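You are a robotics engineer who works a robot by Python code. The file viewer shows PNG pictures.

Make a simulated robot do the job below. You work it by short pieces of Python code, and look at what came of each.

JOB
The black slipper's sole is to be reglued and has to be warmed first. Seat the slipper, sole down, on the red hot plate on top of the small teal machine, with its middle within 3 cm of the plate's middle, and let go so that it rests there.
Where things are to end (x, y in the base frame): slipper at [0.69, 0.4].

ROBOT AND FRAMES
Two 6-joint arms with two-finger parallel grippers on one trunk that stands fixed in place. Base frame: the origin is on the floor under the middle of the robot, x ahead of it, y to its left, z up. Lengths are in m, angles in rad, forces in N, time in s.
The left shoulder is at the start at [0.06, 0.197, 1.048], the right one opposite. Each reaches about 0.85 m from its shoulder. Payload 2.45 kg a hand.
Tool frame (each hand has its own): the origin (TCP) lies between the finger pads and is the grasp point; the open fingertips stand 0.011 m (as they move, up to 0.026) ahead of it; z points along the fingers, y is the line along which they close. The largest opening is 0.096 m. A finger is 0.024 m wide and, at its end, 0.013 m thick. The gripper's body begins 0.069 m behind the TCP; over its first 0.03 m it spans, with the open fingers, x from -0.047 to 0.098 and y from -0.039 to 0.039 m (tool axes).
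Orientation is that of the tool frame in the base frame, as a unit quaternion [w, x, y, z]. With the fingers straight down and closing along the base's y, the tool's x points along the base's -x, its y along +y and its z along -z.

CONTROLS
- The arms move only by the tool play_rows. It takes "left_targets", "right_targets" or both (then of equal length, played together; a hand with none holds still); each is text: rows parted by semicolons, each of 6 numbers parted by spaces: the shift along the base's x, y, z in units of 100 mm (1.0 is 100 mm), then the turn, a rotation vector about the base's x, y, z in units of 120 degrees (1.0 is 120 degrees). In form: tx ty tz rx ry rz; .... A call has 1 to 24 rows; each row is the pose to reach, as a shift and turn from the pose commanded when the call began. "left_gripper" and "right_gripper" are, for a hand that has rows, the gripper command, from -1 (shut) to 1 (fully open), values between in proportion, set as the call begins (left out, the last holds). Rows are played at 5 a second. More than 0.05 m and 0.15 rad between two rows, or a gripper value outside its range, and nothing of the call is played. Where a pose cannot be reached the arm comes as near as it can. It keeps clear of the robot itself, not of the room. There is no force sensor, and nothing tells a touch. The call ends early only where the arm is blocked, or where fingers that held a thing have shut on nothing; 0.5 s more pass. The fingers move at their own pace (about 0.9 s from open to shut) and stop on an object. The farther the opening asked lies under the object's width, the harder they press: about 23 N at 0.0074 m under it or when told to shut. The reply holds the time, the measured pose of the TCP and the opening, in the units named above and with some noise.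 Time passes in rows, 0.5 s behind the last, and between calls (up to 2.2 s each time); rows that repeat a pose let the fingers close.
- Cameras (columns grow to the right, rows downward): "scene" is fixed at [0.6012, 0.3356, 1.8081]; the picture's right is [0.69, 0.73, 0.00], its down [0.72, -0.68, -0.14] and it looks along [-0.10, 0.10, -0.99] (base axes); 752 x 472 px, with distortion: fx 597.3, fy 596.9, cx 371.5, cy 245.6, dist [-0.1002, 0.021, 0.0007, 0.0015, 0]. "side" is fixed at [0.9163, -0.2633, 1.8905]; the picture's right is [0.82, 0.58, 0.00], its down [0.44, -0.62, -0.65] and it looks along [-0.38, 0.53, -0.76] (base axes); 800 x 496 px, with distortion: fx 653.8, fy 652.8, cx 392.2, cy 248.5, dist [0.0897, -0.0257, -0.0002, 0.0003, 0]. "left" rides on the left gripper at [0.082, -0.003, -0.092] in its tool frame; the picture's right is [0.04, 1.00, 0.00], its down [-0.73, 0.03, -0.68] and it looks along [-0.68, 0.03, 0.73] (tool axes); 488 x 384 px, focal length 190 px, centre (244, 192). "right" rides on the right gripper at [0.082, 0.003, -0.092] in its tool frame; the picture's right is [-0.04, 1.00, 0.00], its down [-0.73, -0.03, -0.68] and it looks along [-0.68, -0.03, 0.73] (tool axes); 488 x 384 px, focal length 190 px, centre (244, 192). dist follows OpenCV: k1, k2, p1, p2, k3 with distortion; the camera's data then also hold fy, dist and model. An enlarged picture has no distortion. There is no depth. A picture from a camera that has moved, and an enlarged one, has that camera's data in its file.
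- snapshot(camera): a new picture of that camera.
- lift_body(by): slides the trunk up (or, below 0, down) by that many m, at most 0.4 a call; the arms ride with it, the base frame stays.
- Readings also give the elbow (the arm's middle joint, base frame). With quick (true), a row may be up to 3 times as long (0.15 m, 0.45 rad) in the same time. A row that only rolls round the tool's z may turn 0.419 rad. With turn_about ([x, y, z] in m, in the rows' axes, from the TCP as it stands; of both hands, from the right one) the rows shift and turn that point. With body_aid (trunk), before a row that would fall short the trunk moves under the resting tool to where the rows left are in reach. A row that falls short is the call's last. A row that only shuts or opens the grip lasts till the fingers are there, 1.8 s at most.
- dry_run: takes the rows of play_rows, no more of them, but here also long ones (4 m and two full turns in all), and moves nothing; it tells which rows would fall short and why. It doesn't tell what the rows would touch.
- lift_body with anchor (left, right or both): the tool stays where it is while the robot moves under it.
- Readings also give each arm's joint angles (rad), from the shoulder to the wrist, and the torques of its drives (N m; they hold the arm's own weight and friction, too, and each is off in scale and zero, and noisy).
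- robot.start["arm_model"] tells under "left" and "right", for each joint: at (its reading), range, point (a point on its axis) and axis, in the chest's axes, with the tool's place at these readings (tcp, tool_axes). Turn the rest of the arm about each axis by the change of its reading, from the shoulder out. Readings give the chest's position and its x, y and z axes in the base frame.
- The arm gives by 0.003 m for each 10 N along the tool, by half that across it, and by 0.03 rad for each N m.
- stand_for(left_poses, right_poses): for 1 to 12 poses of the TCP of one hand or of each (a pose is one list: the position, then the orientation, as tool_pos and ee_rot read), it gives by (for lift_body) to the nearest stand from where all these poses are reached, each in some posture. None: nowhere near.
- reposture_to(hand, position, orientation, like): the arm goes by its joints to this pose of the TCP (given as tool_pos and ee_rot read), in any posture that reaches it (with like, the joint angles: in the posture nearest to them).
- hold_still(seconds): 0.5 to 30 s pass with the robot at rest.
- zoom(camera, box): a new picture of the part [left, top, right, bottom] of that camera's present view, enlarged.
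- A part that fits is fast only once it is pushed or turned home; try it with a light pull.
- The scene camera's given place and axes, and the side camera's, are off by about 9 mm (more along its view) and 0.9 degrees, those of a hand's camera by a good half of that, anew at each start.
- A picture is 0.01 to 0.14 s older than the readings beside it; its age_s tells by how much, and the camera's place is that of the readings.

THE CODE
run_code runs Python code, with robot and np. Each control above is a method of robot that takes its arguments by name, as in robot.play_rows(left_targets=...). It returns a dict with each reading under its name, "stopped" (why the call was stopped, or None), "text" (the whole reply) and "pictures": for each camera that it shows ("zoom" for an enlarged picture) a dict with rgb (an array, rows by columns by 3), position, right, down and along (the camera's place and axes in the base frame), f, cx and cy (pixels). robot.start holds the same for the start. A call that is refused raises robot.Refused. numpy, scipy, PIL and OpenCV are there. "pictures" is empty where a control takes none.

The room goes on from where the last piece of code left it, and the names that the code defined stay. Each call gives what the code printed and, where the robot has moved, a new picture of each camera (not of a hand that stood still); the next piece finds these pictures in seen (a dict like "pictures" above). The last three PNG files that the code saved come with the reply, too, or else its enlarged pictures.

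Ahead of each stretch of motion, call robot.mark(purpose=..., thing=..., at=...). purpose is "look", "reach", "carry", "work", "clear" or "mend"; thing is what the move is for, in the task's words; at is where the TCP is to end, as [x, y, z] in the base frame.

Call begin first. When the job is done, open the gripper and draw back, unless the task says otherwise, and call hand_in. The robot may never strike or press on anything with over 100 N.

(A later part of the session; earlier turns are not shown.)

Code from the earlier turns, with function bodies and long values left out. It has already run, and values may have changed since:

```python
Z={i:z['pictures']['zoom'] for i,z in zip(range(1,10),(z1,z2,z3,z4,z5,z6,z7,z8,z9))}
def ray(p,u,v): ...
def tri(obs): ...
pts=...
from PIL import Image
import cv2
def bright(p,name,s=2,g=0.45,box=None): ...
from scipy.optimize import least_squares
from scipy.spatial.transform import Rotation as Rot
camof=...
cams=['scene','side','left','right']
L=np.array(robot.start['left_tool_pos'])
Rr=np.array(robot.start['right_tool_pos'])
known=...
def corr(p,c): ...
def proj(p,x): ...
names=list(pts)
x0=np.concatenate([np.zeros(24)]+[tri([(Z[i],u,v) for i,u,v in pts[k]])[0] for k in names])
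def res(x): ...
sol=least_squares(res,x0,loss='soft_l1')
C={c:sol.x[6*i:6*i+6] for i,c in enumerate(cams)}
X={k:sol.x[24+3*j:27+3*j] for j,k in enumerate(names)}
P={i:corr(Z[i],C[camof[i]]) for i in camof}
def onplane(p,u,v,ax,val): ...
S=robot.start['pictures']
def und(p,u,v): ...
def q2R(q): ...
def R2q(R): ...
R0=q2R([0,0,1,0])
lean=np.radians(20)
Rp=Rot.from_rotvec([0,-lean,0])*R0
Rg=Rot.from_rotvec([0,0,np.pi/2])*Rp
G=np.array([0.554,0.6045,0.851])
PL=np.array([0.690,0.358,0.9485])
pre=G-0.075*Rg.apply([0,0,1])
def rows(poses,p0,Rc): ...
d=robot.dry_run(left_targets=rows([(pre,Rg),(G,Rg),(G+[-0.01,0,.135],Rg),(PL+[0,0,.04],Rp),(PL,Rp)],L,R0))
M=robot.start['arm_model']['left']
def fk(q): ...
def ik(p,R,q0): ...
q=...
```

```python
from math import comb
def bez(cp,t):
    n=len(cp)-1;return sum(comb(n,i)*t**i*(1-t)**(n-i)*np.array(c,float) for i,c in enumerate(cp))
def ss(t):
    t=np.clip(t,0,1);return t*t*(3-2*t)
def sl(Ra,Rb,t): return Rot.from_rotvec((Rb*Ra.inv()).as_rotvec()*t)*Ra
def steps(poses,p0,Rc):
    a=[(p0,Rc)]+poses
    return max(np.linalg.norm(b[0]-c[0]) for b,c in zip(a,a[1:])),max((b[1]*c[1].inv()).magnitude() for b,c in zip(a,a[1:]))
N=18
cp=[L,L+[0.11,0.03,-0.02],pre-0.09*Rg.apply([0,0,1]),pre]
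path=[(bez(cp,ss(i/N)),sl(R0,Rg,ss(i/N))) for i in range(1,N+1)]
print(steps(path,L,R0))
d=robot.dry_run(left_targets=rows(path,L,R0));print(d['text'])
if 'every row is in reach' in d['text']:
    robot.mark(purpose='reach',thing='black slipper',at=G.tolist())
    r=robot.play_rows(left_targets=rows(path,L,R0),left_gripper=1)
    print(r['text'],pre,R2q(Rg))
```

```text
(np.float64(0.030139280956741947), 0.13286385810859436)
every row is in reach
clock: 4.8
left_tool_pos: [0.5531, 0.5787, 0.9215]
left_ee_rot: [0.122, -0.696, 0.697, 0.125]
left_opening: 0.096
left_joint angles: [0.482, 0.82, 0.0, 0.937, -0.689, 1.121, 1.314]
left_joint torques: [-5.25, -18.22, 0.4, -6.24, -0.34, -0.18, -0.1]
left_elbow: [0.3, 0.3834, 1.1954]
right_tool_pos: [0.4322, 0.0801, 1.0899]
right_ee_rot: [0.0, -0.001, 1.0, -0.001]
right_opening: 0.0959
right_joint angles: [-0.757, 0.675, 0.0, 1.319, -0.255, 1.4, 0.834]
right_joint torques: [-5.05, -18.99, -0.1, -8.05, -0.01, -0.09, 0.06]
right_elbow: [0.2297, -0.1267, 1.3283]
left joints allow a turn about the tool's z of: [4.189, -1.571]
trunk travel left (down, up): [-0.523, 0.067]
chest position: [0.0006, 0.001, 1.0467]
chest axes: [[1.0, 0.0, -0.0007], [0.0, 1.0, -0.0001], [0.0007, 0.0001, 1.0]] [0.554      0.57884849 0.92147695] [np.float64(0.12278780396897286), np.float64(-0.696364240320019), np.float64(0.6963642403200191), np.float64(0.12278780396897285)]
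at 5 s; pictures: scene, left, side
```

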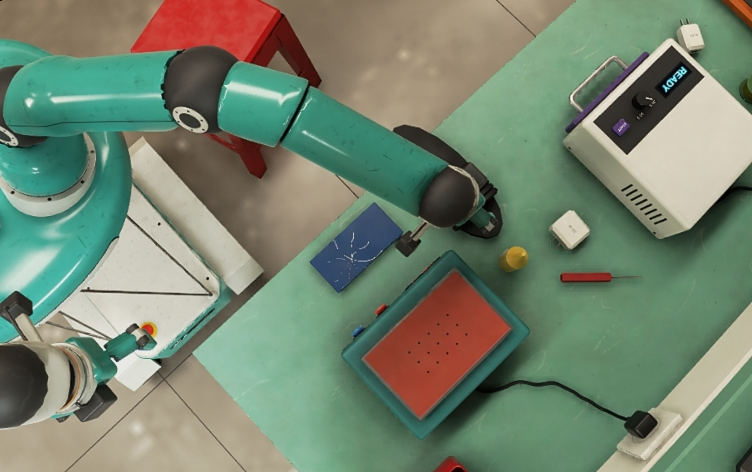

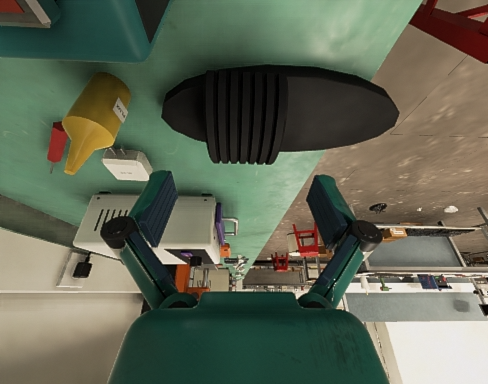

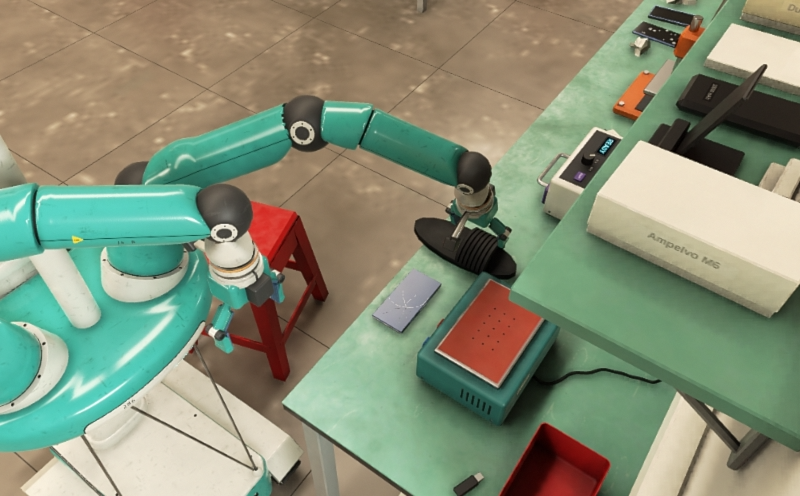

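```python
def handcorr(p,rd):
    D=q2R(rd['left_ee_rot'])*R0.inv()
    return corr(p,np.concatenate([D.apply(C['left'][:3]),D.apply(C['left'][3:])]))
zh=robot.zoom(camera='left',box=[140,30,410,240])['pictures']['zoom']
ph=handcorr(zh,r)
def overlay(p,points,name,s=3,g=.55):
    a=(np.clip(p['rgb']/255*1.3,0,1)**g*255).astype(np.uint8)
    a=cv2.resize(a,None,fx=s,fy=s,interpolation=cv2.INTER_CUBIC)
    for x in points:
        u,v=proj(p,x)*s;cv2.circle(a,(int(u),int(v)),4,(255,0,0),-1)
    Image.fromarray(a).save(name)
tp=np.array(r['left_tool_pos']);tR=q2R(r['left_ee_rot'])
mod=[X[k] for k in('heel','heelL','heelR','hL2','hL3','toe','toeL','toeR','toeL2')]+[[x,y,z] for x in(.519,.589) for y,z in[(.605,.858),(.556,.816),(.654,.816)]]
overlay(ph,mod+[tp+tR.apply([a,b,.011]) for a in(-.011,.011) for b in(-.048,.048)],'o.png')
```

```text
at 5 s; pictures: o.png
```

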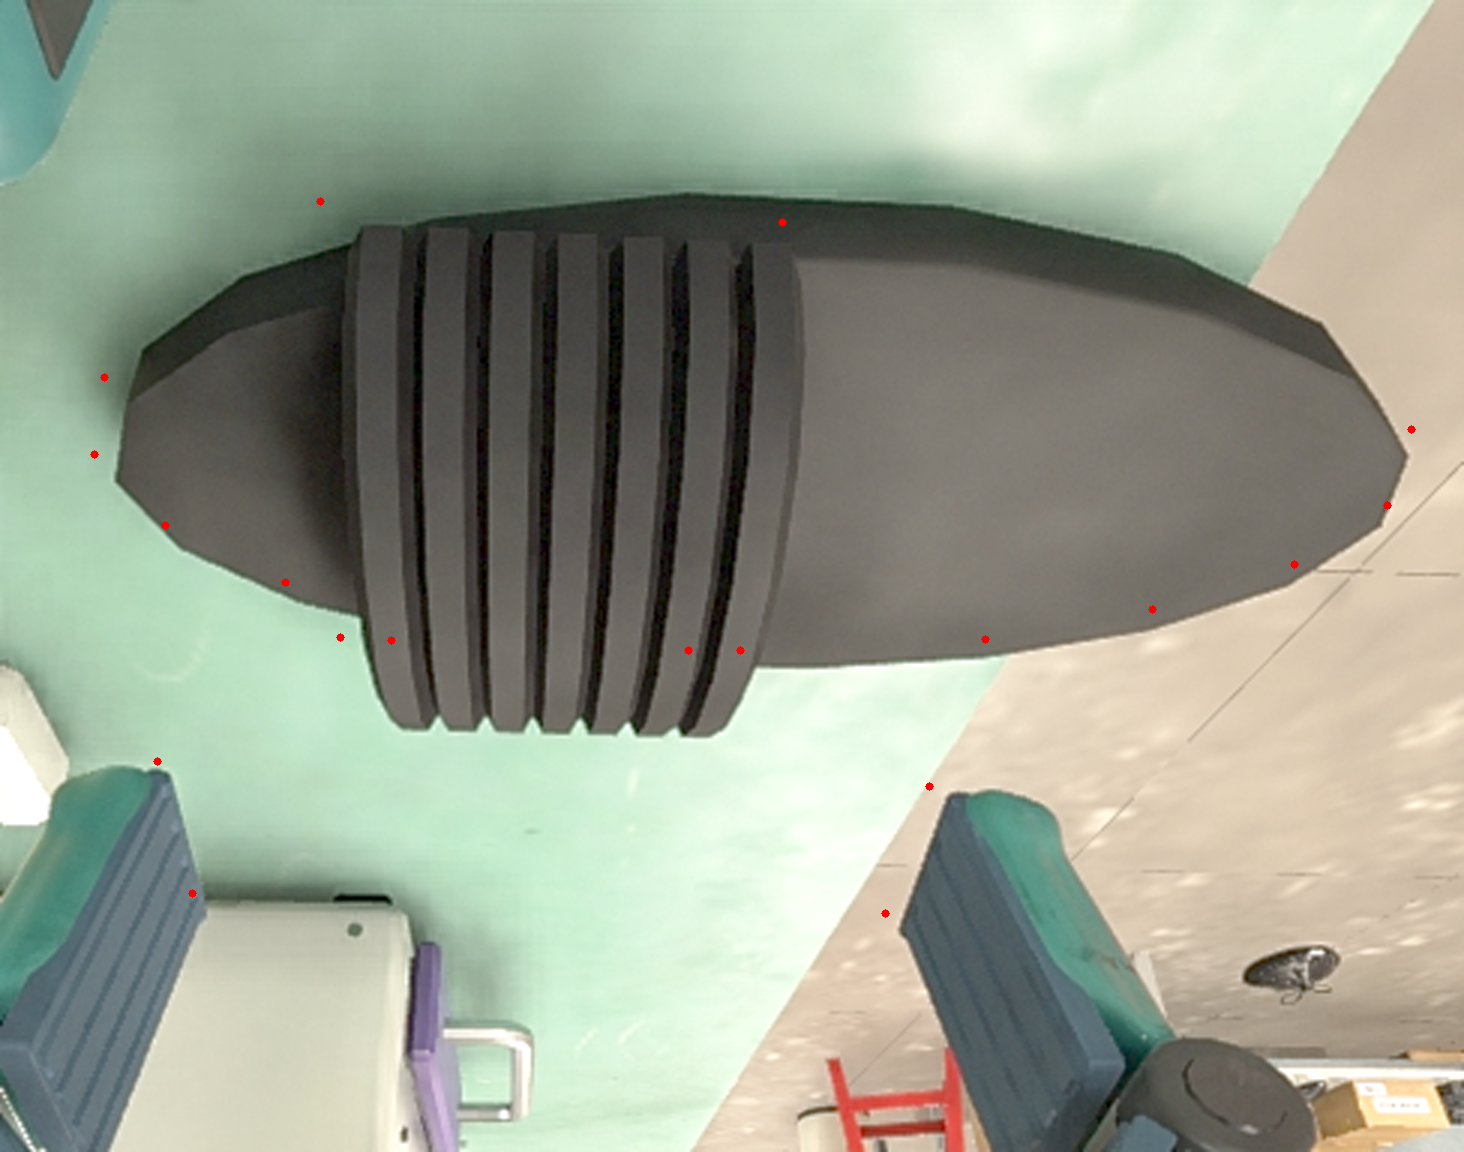

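```python
G=np.array([0.5535,0.6055,0.850])
path=[(pre+(G-pre)*ss(i/6),Rg) for i in range(1,7)]
robot.mark(purpose='reach',thing='black slipper',at=G.tolist())
r=robot.play_rows(left_targets=rows(path,pre,Rg))
print(r['stopped'],r['left_tool_pos'],r['left_joint torques'])
if r['stopped'] is None and np.linalg.norm(np.array(r['left_tool_pos'])-G)<0.004:
    r=robot.play_rows(left_targets='0 0 0 0 0 0',left_gripper=-1)
print(r['text']);rg=r
```

```text
None [0.5537, 0.6068, 0.8515] [-5.71, -19.2, 0.18, -6.28, -0.37, -0.13, -0.04]
clock: 7.7
left_tool_pos: [0.554, 0.6048, 0.8518]
left_ee_rot: [-0.122, 0.697, -0.696, -0.124]
left_opening: 0.0712
left_joint angles: [0.557, 0.969, 0.0, 0.845, -0.691, 1.037, 1.29]
left_joint torques: [-6.38, -18.8, 0.18, -6.65, -0.16, -0.27, -0.09]
left_elbow: [0.3113, 0.3964, 1.1453]
right_tool_pos: [0.4321, 0.0801, 1.09]
right_ee_rot: [0.0, -0.001, 1.0, -0.001]
right_opening: 0.0959
right_joint angles: [-0.759, 0.675, 0.0, 1.319, -0.255, 1.4, 0.834]
right_joint torques: [-5.07, -19.16, -0.16, -7.95, -0.02, -0.09, 0.08]
right_elbow: [0.2308, -0.1271, 1.3277]
left joints allow a turn about the tool's z of: [4.189, -1.571]
trunk travel left (down, up): [-0.523, 0.067]
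chest position: [0.0005, 0.0009, 1.0467]
chest axes: [[1.0, 0.0, -0.0006], [0.0, 1.0, 0.0], [0.0006, 0.0, 1.0]]
at 8 s; pictures: scene, left, side
```

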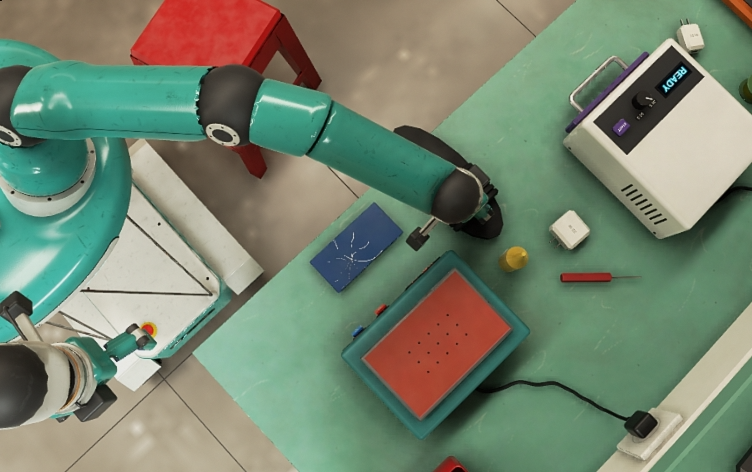

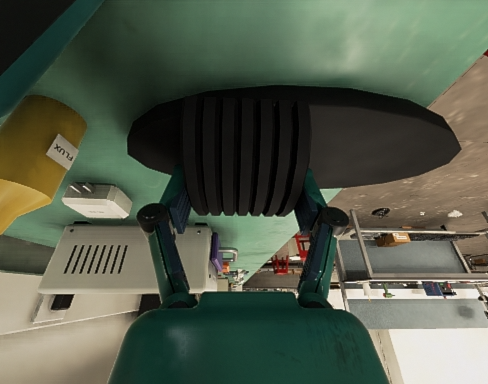

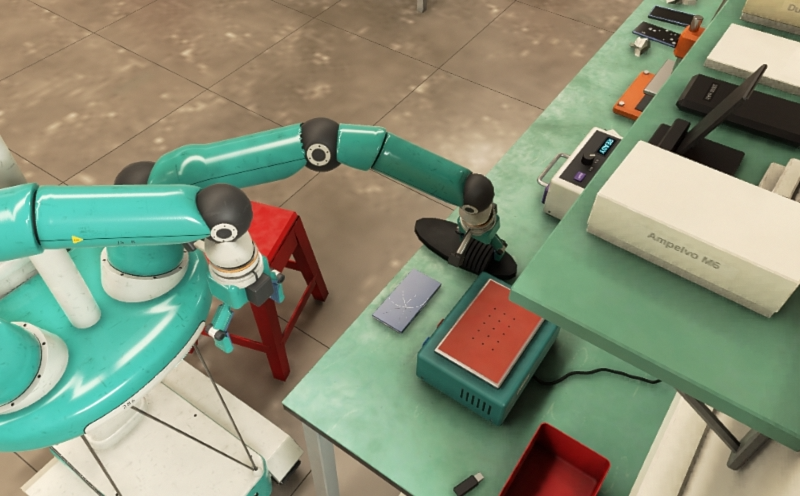

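```python
hg=seen['left']
U=G+[0,-0.005,0.13]
path=[(G+(U-G)*ss(i/7),Rg) for i in range(1,8)]
robot.mark(purpose='carry',thing='black slipper',at=PL.tolist())
r=robot.play_rows(left_targets=rows(path,G,Rg))
print(r['text'])
```

```text
clock: 9.6
left_tool_pos: [0.5516, 0.5998, 0.9818]
left_ee_rot: [-0.123, 0.697, -0.696, -0.122]
left_opening: 0.0712
left_joint angles: [0.483, 0.833, 0.0, 0.693, -0.63, 1.304, 1.161]
left_joint torques: [-6.41, -18.77, 0.15, -7.0, -0.54, -0.16, -0.04]
left_elbow: [0.3018, 0.3856, 1.1914]
right_tool_pos: [0.4322, 0.0802, 1.0899]
right_ee_rot: [0.0, -0.001, 1.0, -0.001]
right_opening: 0.0959
right_joint angles: [-0.759, 0.675, 0.0, 1.319, -0.255, 1.4, 0.834]
right_joint torques: [-4.93, -19.27, -0.14, -7.84, 0.0, -0.12, 0.08]
right_elbow: [0.2308, -0.1271, 1.3277]
left joints allow a turn about the tool's z of: [4.189, -1.745]
trunk travel left (down, up): [-0.523, 0.067]
chest position: [0.0006, 0.001, 1.0467]
chest axes: [[1.0, 0.0, -0.0007], [0.0, 1.0, -0.0001], [0.0007, 0.0001, 1.0]]
at 10 s; pictures: scene, left, side
```

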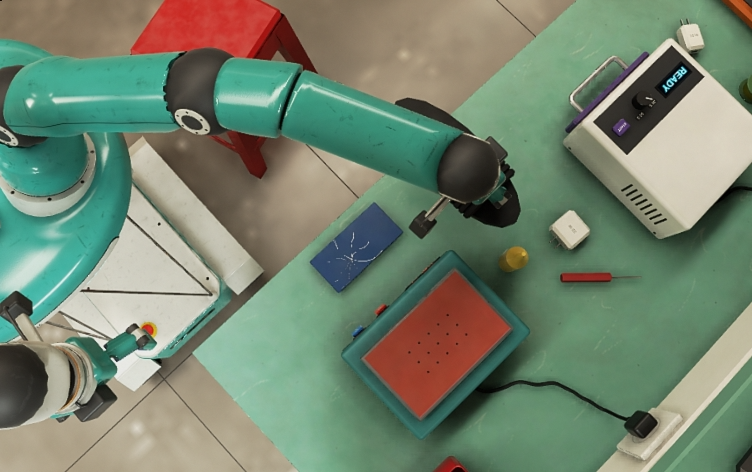

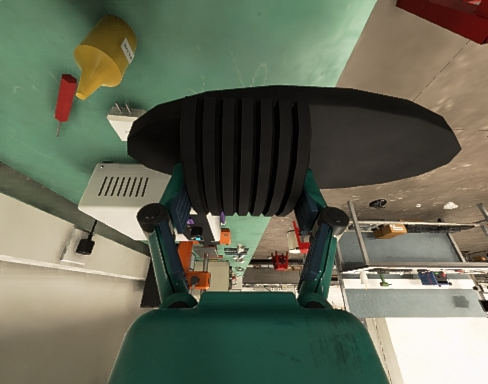

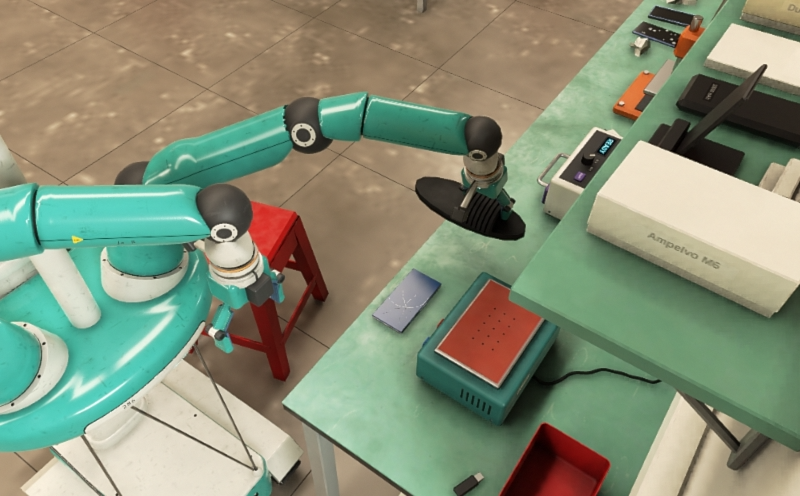

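```python
PL=np.array([0.691,0.360,0.9475]);A=PL+[0,0,0.02]
N=19
cp=[U,U+[0.03,-0.06,0.025],A+[-0.01,0.02,0.045],A]
path=[(bez(cp,ss(i/N)),sl(Rg,Rp,ss(i/(N-1)))) for i in range(1,N+1)]
print(steps(path,U,Rg))
d=robot.dry_run(left_targets=rows(path,U,Rg));print(d['text'])
if 'every row is in reach' in d['text']:
    robot.mark(purpose='carry',thing='black slipper',at=PL.tolist())
    r=robot.play_rows(left_targets=rows(path,U,Rg))
    print(r['text'])
    za=robot.zoom(camera='side',box=[395,230,595,430])['pictures']['zoom']
    zb=robot.zoom(camera='scene',box=[320,240,550,445])['pictures']['zoom']
```

```text
(np.float64(0.027578806132113536), 0.13036101203167527)
every row is in reach
clock: 13.7
left_tool_pos: [0.6902, 0.3597, 0.9699]
left_ee_rot: [0.172, -0.004, 0.985, 0.0]
left_opening: 0.0712
left_joint angles: [0.19, 0.86, 0.0, 0.878, -0.304, 1.005, -0.134]
left_joint torques: [-7.36, -18.73, 0.55, -6.9, 0.07, -0.42, -0.07]
left_elbow: [0.3335, 0.3126, 1.2122]
right_tool_pos: [0.4323, 0.0802, 1.0899]
right_ee_rot: [0.0, -0.001, 1.0, -0.001]
right_opening: 0.0959
right_joint angles: [-0.757, 0.675, 0.0, 1.319, -0.255, 1.4, 0.834]
right_joint torques: [-5.05, -18.83, -0.12, -8.05, 0.01, -0.09, 0.07]
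right_elbow: [0.2308, -0.1271, 1.3277]
left joints allow a turn about the tool's z of: [2.793, -3.142]
trunk travel left (down, up): [-0.523, 0.067]
chest position: [0.0007, 0.001, 1.0467]
chest axes: [[1.0, 0.0, -0.0008], [0.0, 1.0, -0.0001], [0.0008, 0.0001, 1.0]]
at 14 s; pictures: scene, left, side, 029_zoom.png, 030_zoom.png
```

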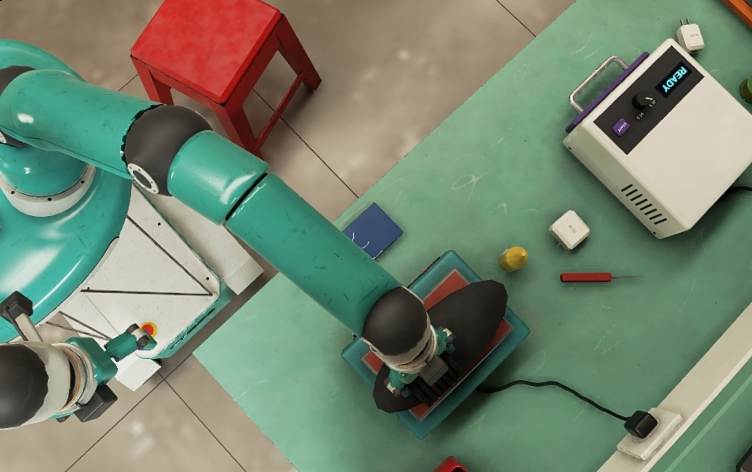

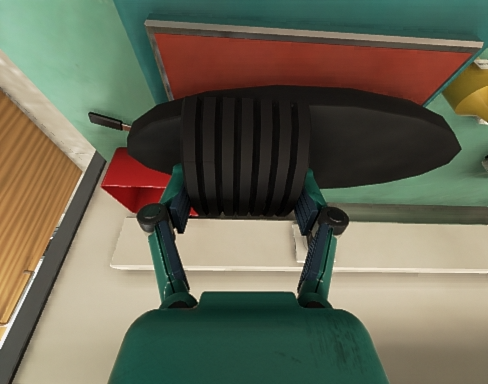

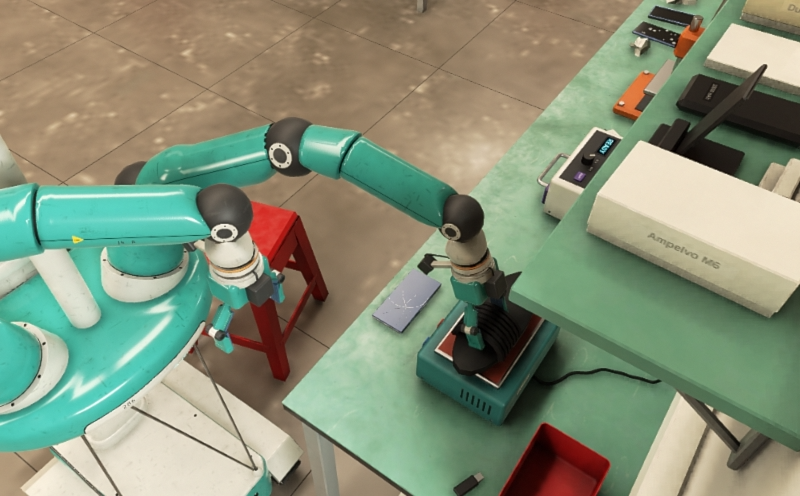

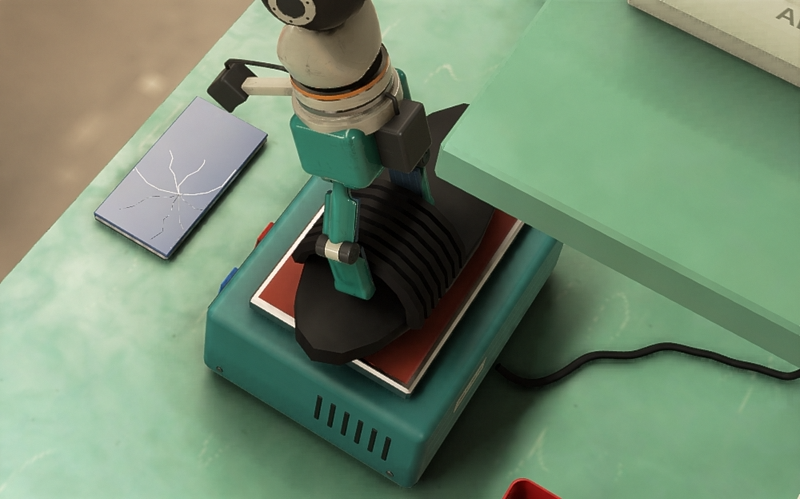

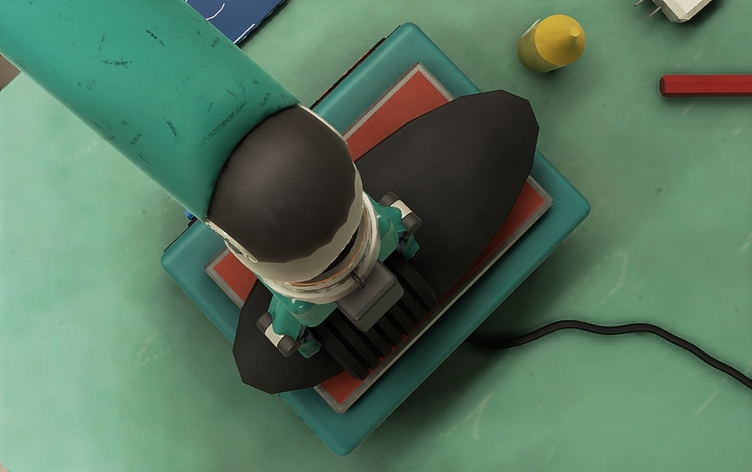

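```python
pa=corr(za,C['side']);pb=corr(zb,C['scene'])
t,e=tri([(pb,243,382),(pa,312,349)]);print(t,e)
h=onplane(pb,529,100,2,t[2]);print(h,(h+t)/2,np.linalg.norm(h-t))
ph=handcorr(seen['left'],r)
for k in('red_nl','red_nr'): print(k,proj(ph,X[k]),proj(ph,[X[k][0],X[k][1],.897]))
print(onplane(ph,154,34,0,.6313),onplane(ph,474,54,0,.6313))
```

```text
[0.69305286 0.26954288 0.9331735 ] [0.0004, 0.0004]
[0.69263493 0.52477316 0.9331735 ] [0.6928439  0.39715802 0.9331735 ] 0.25523061401765573
red_nl [469.57342799  48.63179964] [471.67459355  50.65012264]
red_nr [144.42027196  31.8777082 ] [144.742384    31.27748114]
[0.6313     0.30846506 0.89932985] [0.6313     0.49323268 0.90065815]
at 14 s; pictures: none, as the robot has not moved
```

```python
PL=np.array([0.690,0.3605,0.9460])
path=[(A+(PL-A)*ss(i/5),Rp) for i in range(1,6)]
robot.mark(purpose='carry',thing='black slipper',at=PL.tolist())
r=robot.play_rows(left_targets=rows(path,A,Rp))
print(r['text'])
za=robot.zoom(camera='side',box=[430,310,550,400])['pictures']['zoom']
```

```text
clock: 14.9
left_tool_pos: [0.689, 0.3596, 0.9476]
left_ee_rot: [0.174, -0.002, 0.985, 0.003]
left_opening: 0.0712
left_joint angles: [0.202, 0.869, 0.0, 0.929, -0.318, 0.939, -0.126]
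left_joint torques: [-6.17, -16.82, 0.28, -5.85, 0.03, -0.67, -0.1]
left_elbow: [0.332, 0.3123, 1.2049]
right_tool_pos: [0.4321, 0.08, 1.09]
right_ee_rot: [0.0, -0.001, 1.0, -0.001]
right_opening: 0.0959
right_joint angles: [-0.757, 0.675, 0.0, 1.319, -0.255, 1.4, 0.834]
right_joint torques: [-5.04, -18.96, -0.22, -7.92, 0.0, -0.11, 0.07]
right_elbow: [0.2315, -0.127, 1.3275]
left joints allow a turn about the tool's z of: [2.793, -3.142]
trunk travel left (down, up): [-0.523, 0.067]
chest position: [0.0005, 0.0009, 1.0468]
chest axes: [[1.0, 0.0, -0.0006], [0.0, 1.0, 0.0001], [0.0006, -0.0001, 1.0]]
at 15 s; pictures: scene, left, side, 033_zoom.png
```

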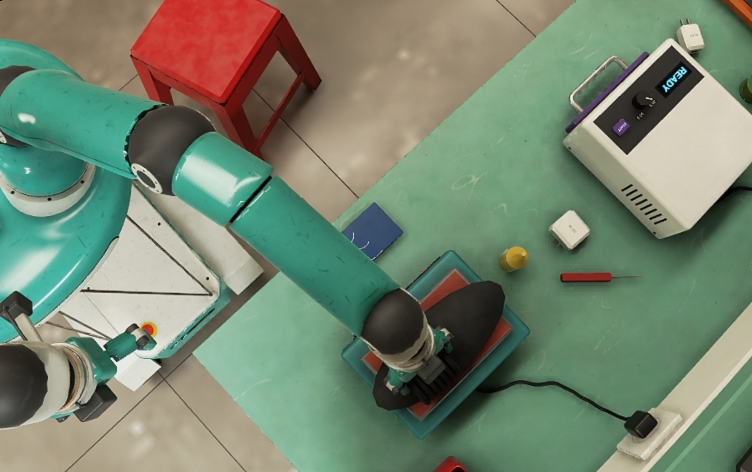

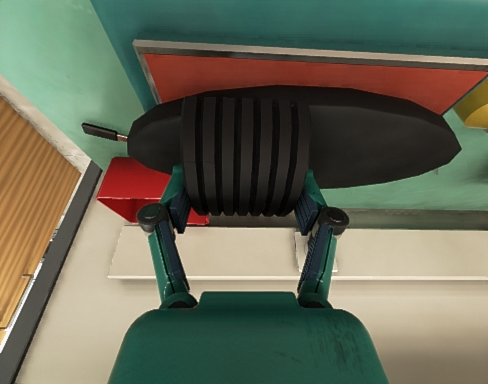

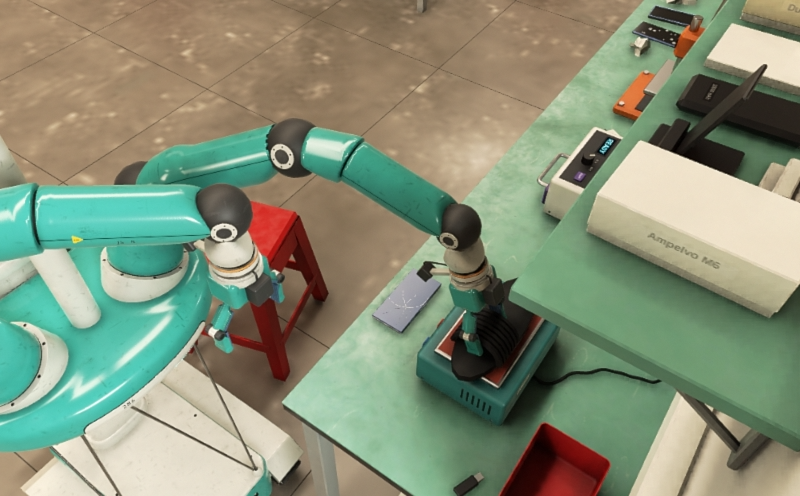

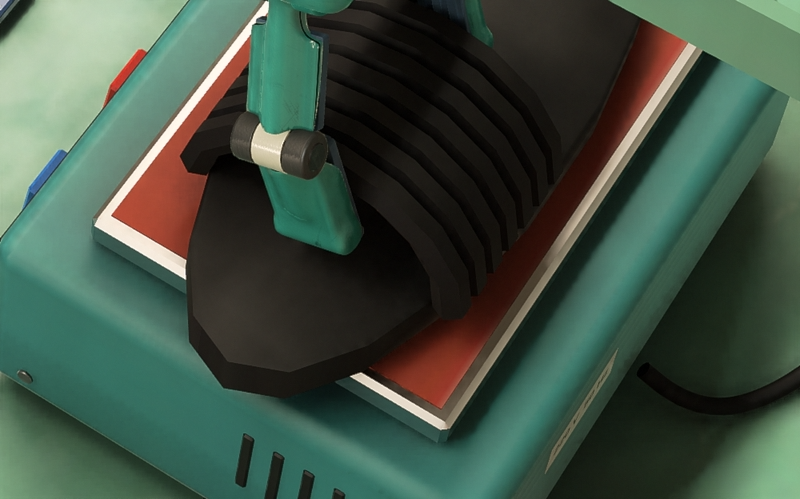

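```python
E=np.array([0.55,0.375,1.10])
robot.mark(purpose='clear',thing='black slipper',at=E.tolist())
r=robot.play_rows(left_targets='0 0 0 0 0 0',left_gripper=1)
print(r['left_opening'],r['left_tool_pos'])
if r['left_opening']>0.09:
    N=10
    cp=[PL,PL-0.11*Rp.apply([0,0,1]),E]
    path=[(bez(cp,ss(i/N)),Rp) for i in range(1,N+1)]
    r=robot.play_rows(left_targets=rows(path,PL,Rp))
    print(r['text'])
    za=robot.zoom(camera='side',box=[395,230,595,430])['pictures']['zoom']
    zb=robot.zoom(camera='scene',box=[320,240,550,445])['pictures']['zoom']
    zc=robot.zoom(camera='left',box=[140,70,380,250])['pictures']['zoom']
```

```text
0.0956 [0.6888, 0.3601, 0.9471]
clock: 18.4
left_tool_pos: [0.5505, 0.3727, 1.1011]
left_ee_rot: [0.173, -0.001, 0.985, 0.0]
left_opening: 0.0956
left_joint angles: [0.18, 0.3, 0.0, 1.401, -0.302, 1.04, -0.14]
left_joint torques: [-4.51, -11.68, 0.34, -7.19, 0.15, -0.25, -0.09]
left_elbow: [0.1907, 0.3257, 1.3286]
right_tool_pos: [0.4311, 0.0796, 1.0914]
right_ee_rot: [0.0, -0.001, 1.0, -0.001]
right_opening: 0.0959
right_joint angles: [-0.759, 0.674, 0.0, 1.319, -0.255, 1.4, 0.834]
right_joint torques: [-5.16, -19.46, -0.18, -7.69, -0.02, -0.13, 0.08]
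right_elbow: [0.2315, -0.127, 1.3275]
left joints allow a turn about the tool's z of: [2.793, -3.142]
trunk travel left (down, up): [-0.523, 0.067]
chest position: [0.0006, 0.001, 1.0467]
chest axes: [[1.0, 0.0, -0.0007], [0.0, 1.0, -0.0001], [0.0007, 0.0001, 1.0]]
at 18 s; pictures: scene, left, side, 037_zoom.png, 038_zoom.png, 039_zoom.png
```

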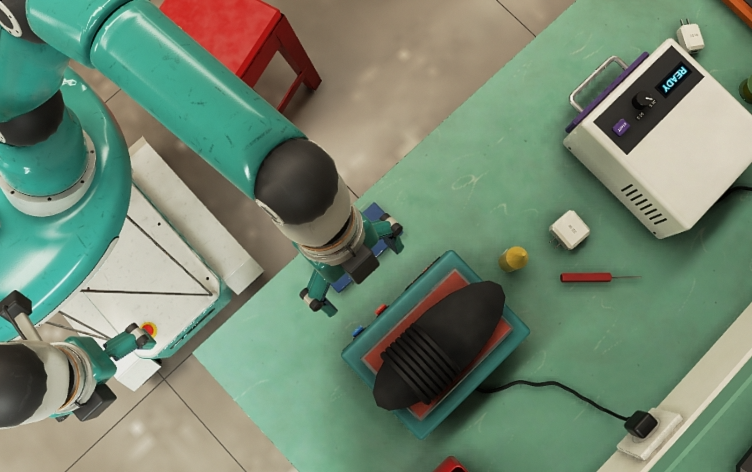

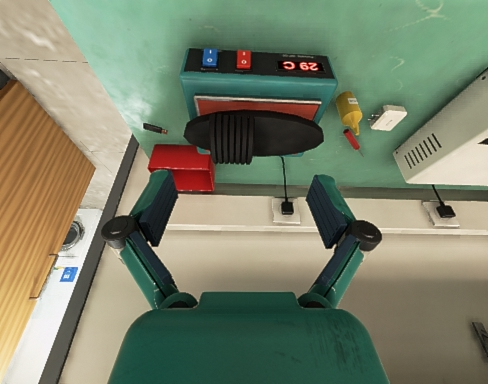

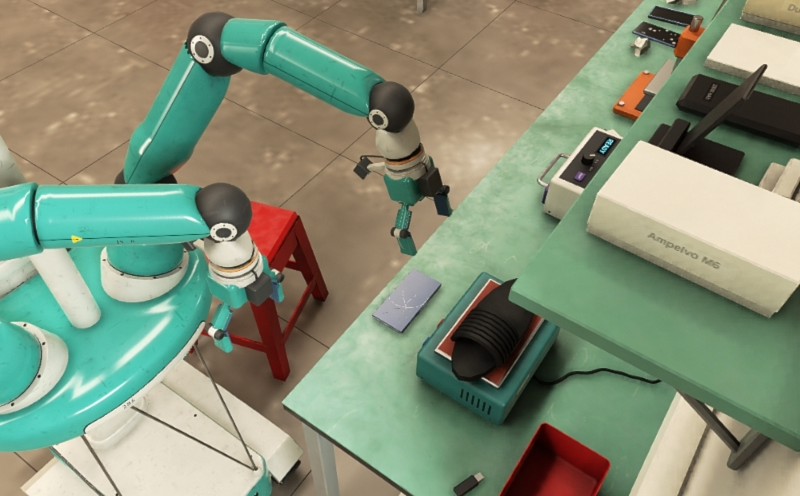

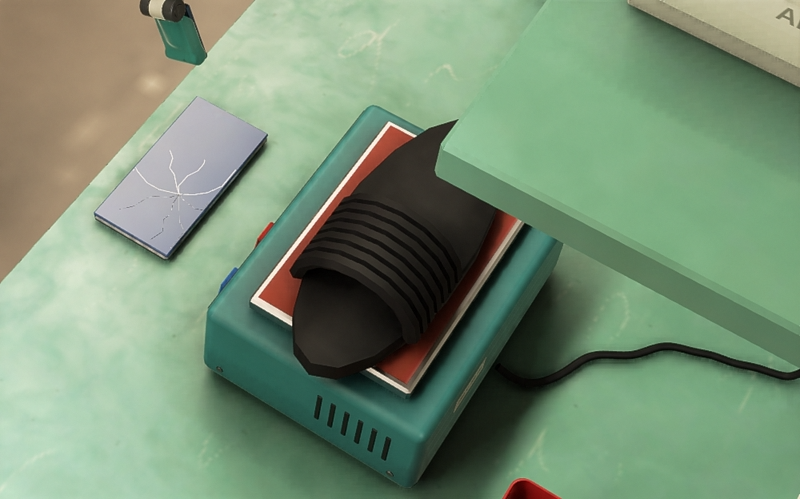

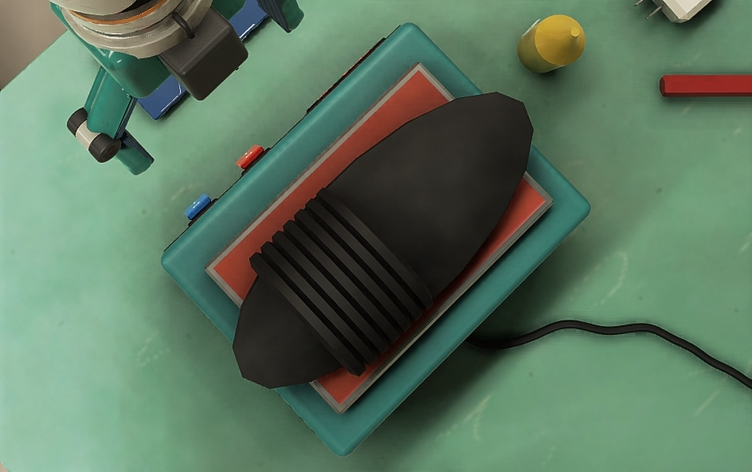

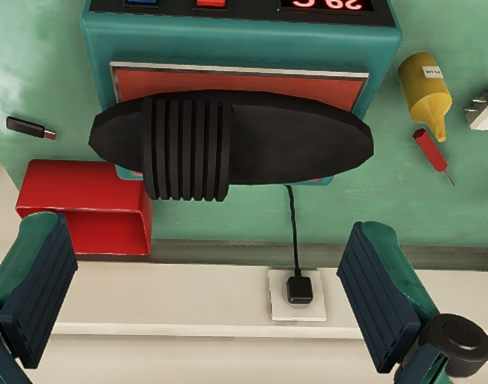

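```python
pa=corr(za,C['side']);pb=corr(zb,C['scene'])
t,e=tri([(pb,243,377),(pa,310,364)]);h=onplane(pb,523,102,2,t[2]);m=(h+t)/2
print(t,e,h,m,np.linalg.norm((m-X['plate_c'])[:2]))
```

```text
[0.69304859 0.2701997  0.91233837] [0.0004, 0.0004] [0.6930041  0.52558627 0.91233837] [0.69302635 0.39789298 0.91233837] 0.0017126299533864713
at 18 s; pictures: none, as the robot has not moved
```

Request:
hand_in()

```text
Handed in.
```

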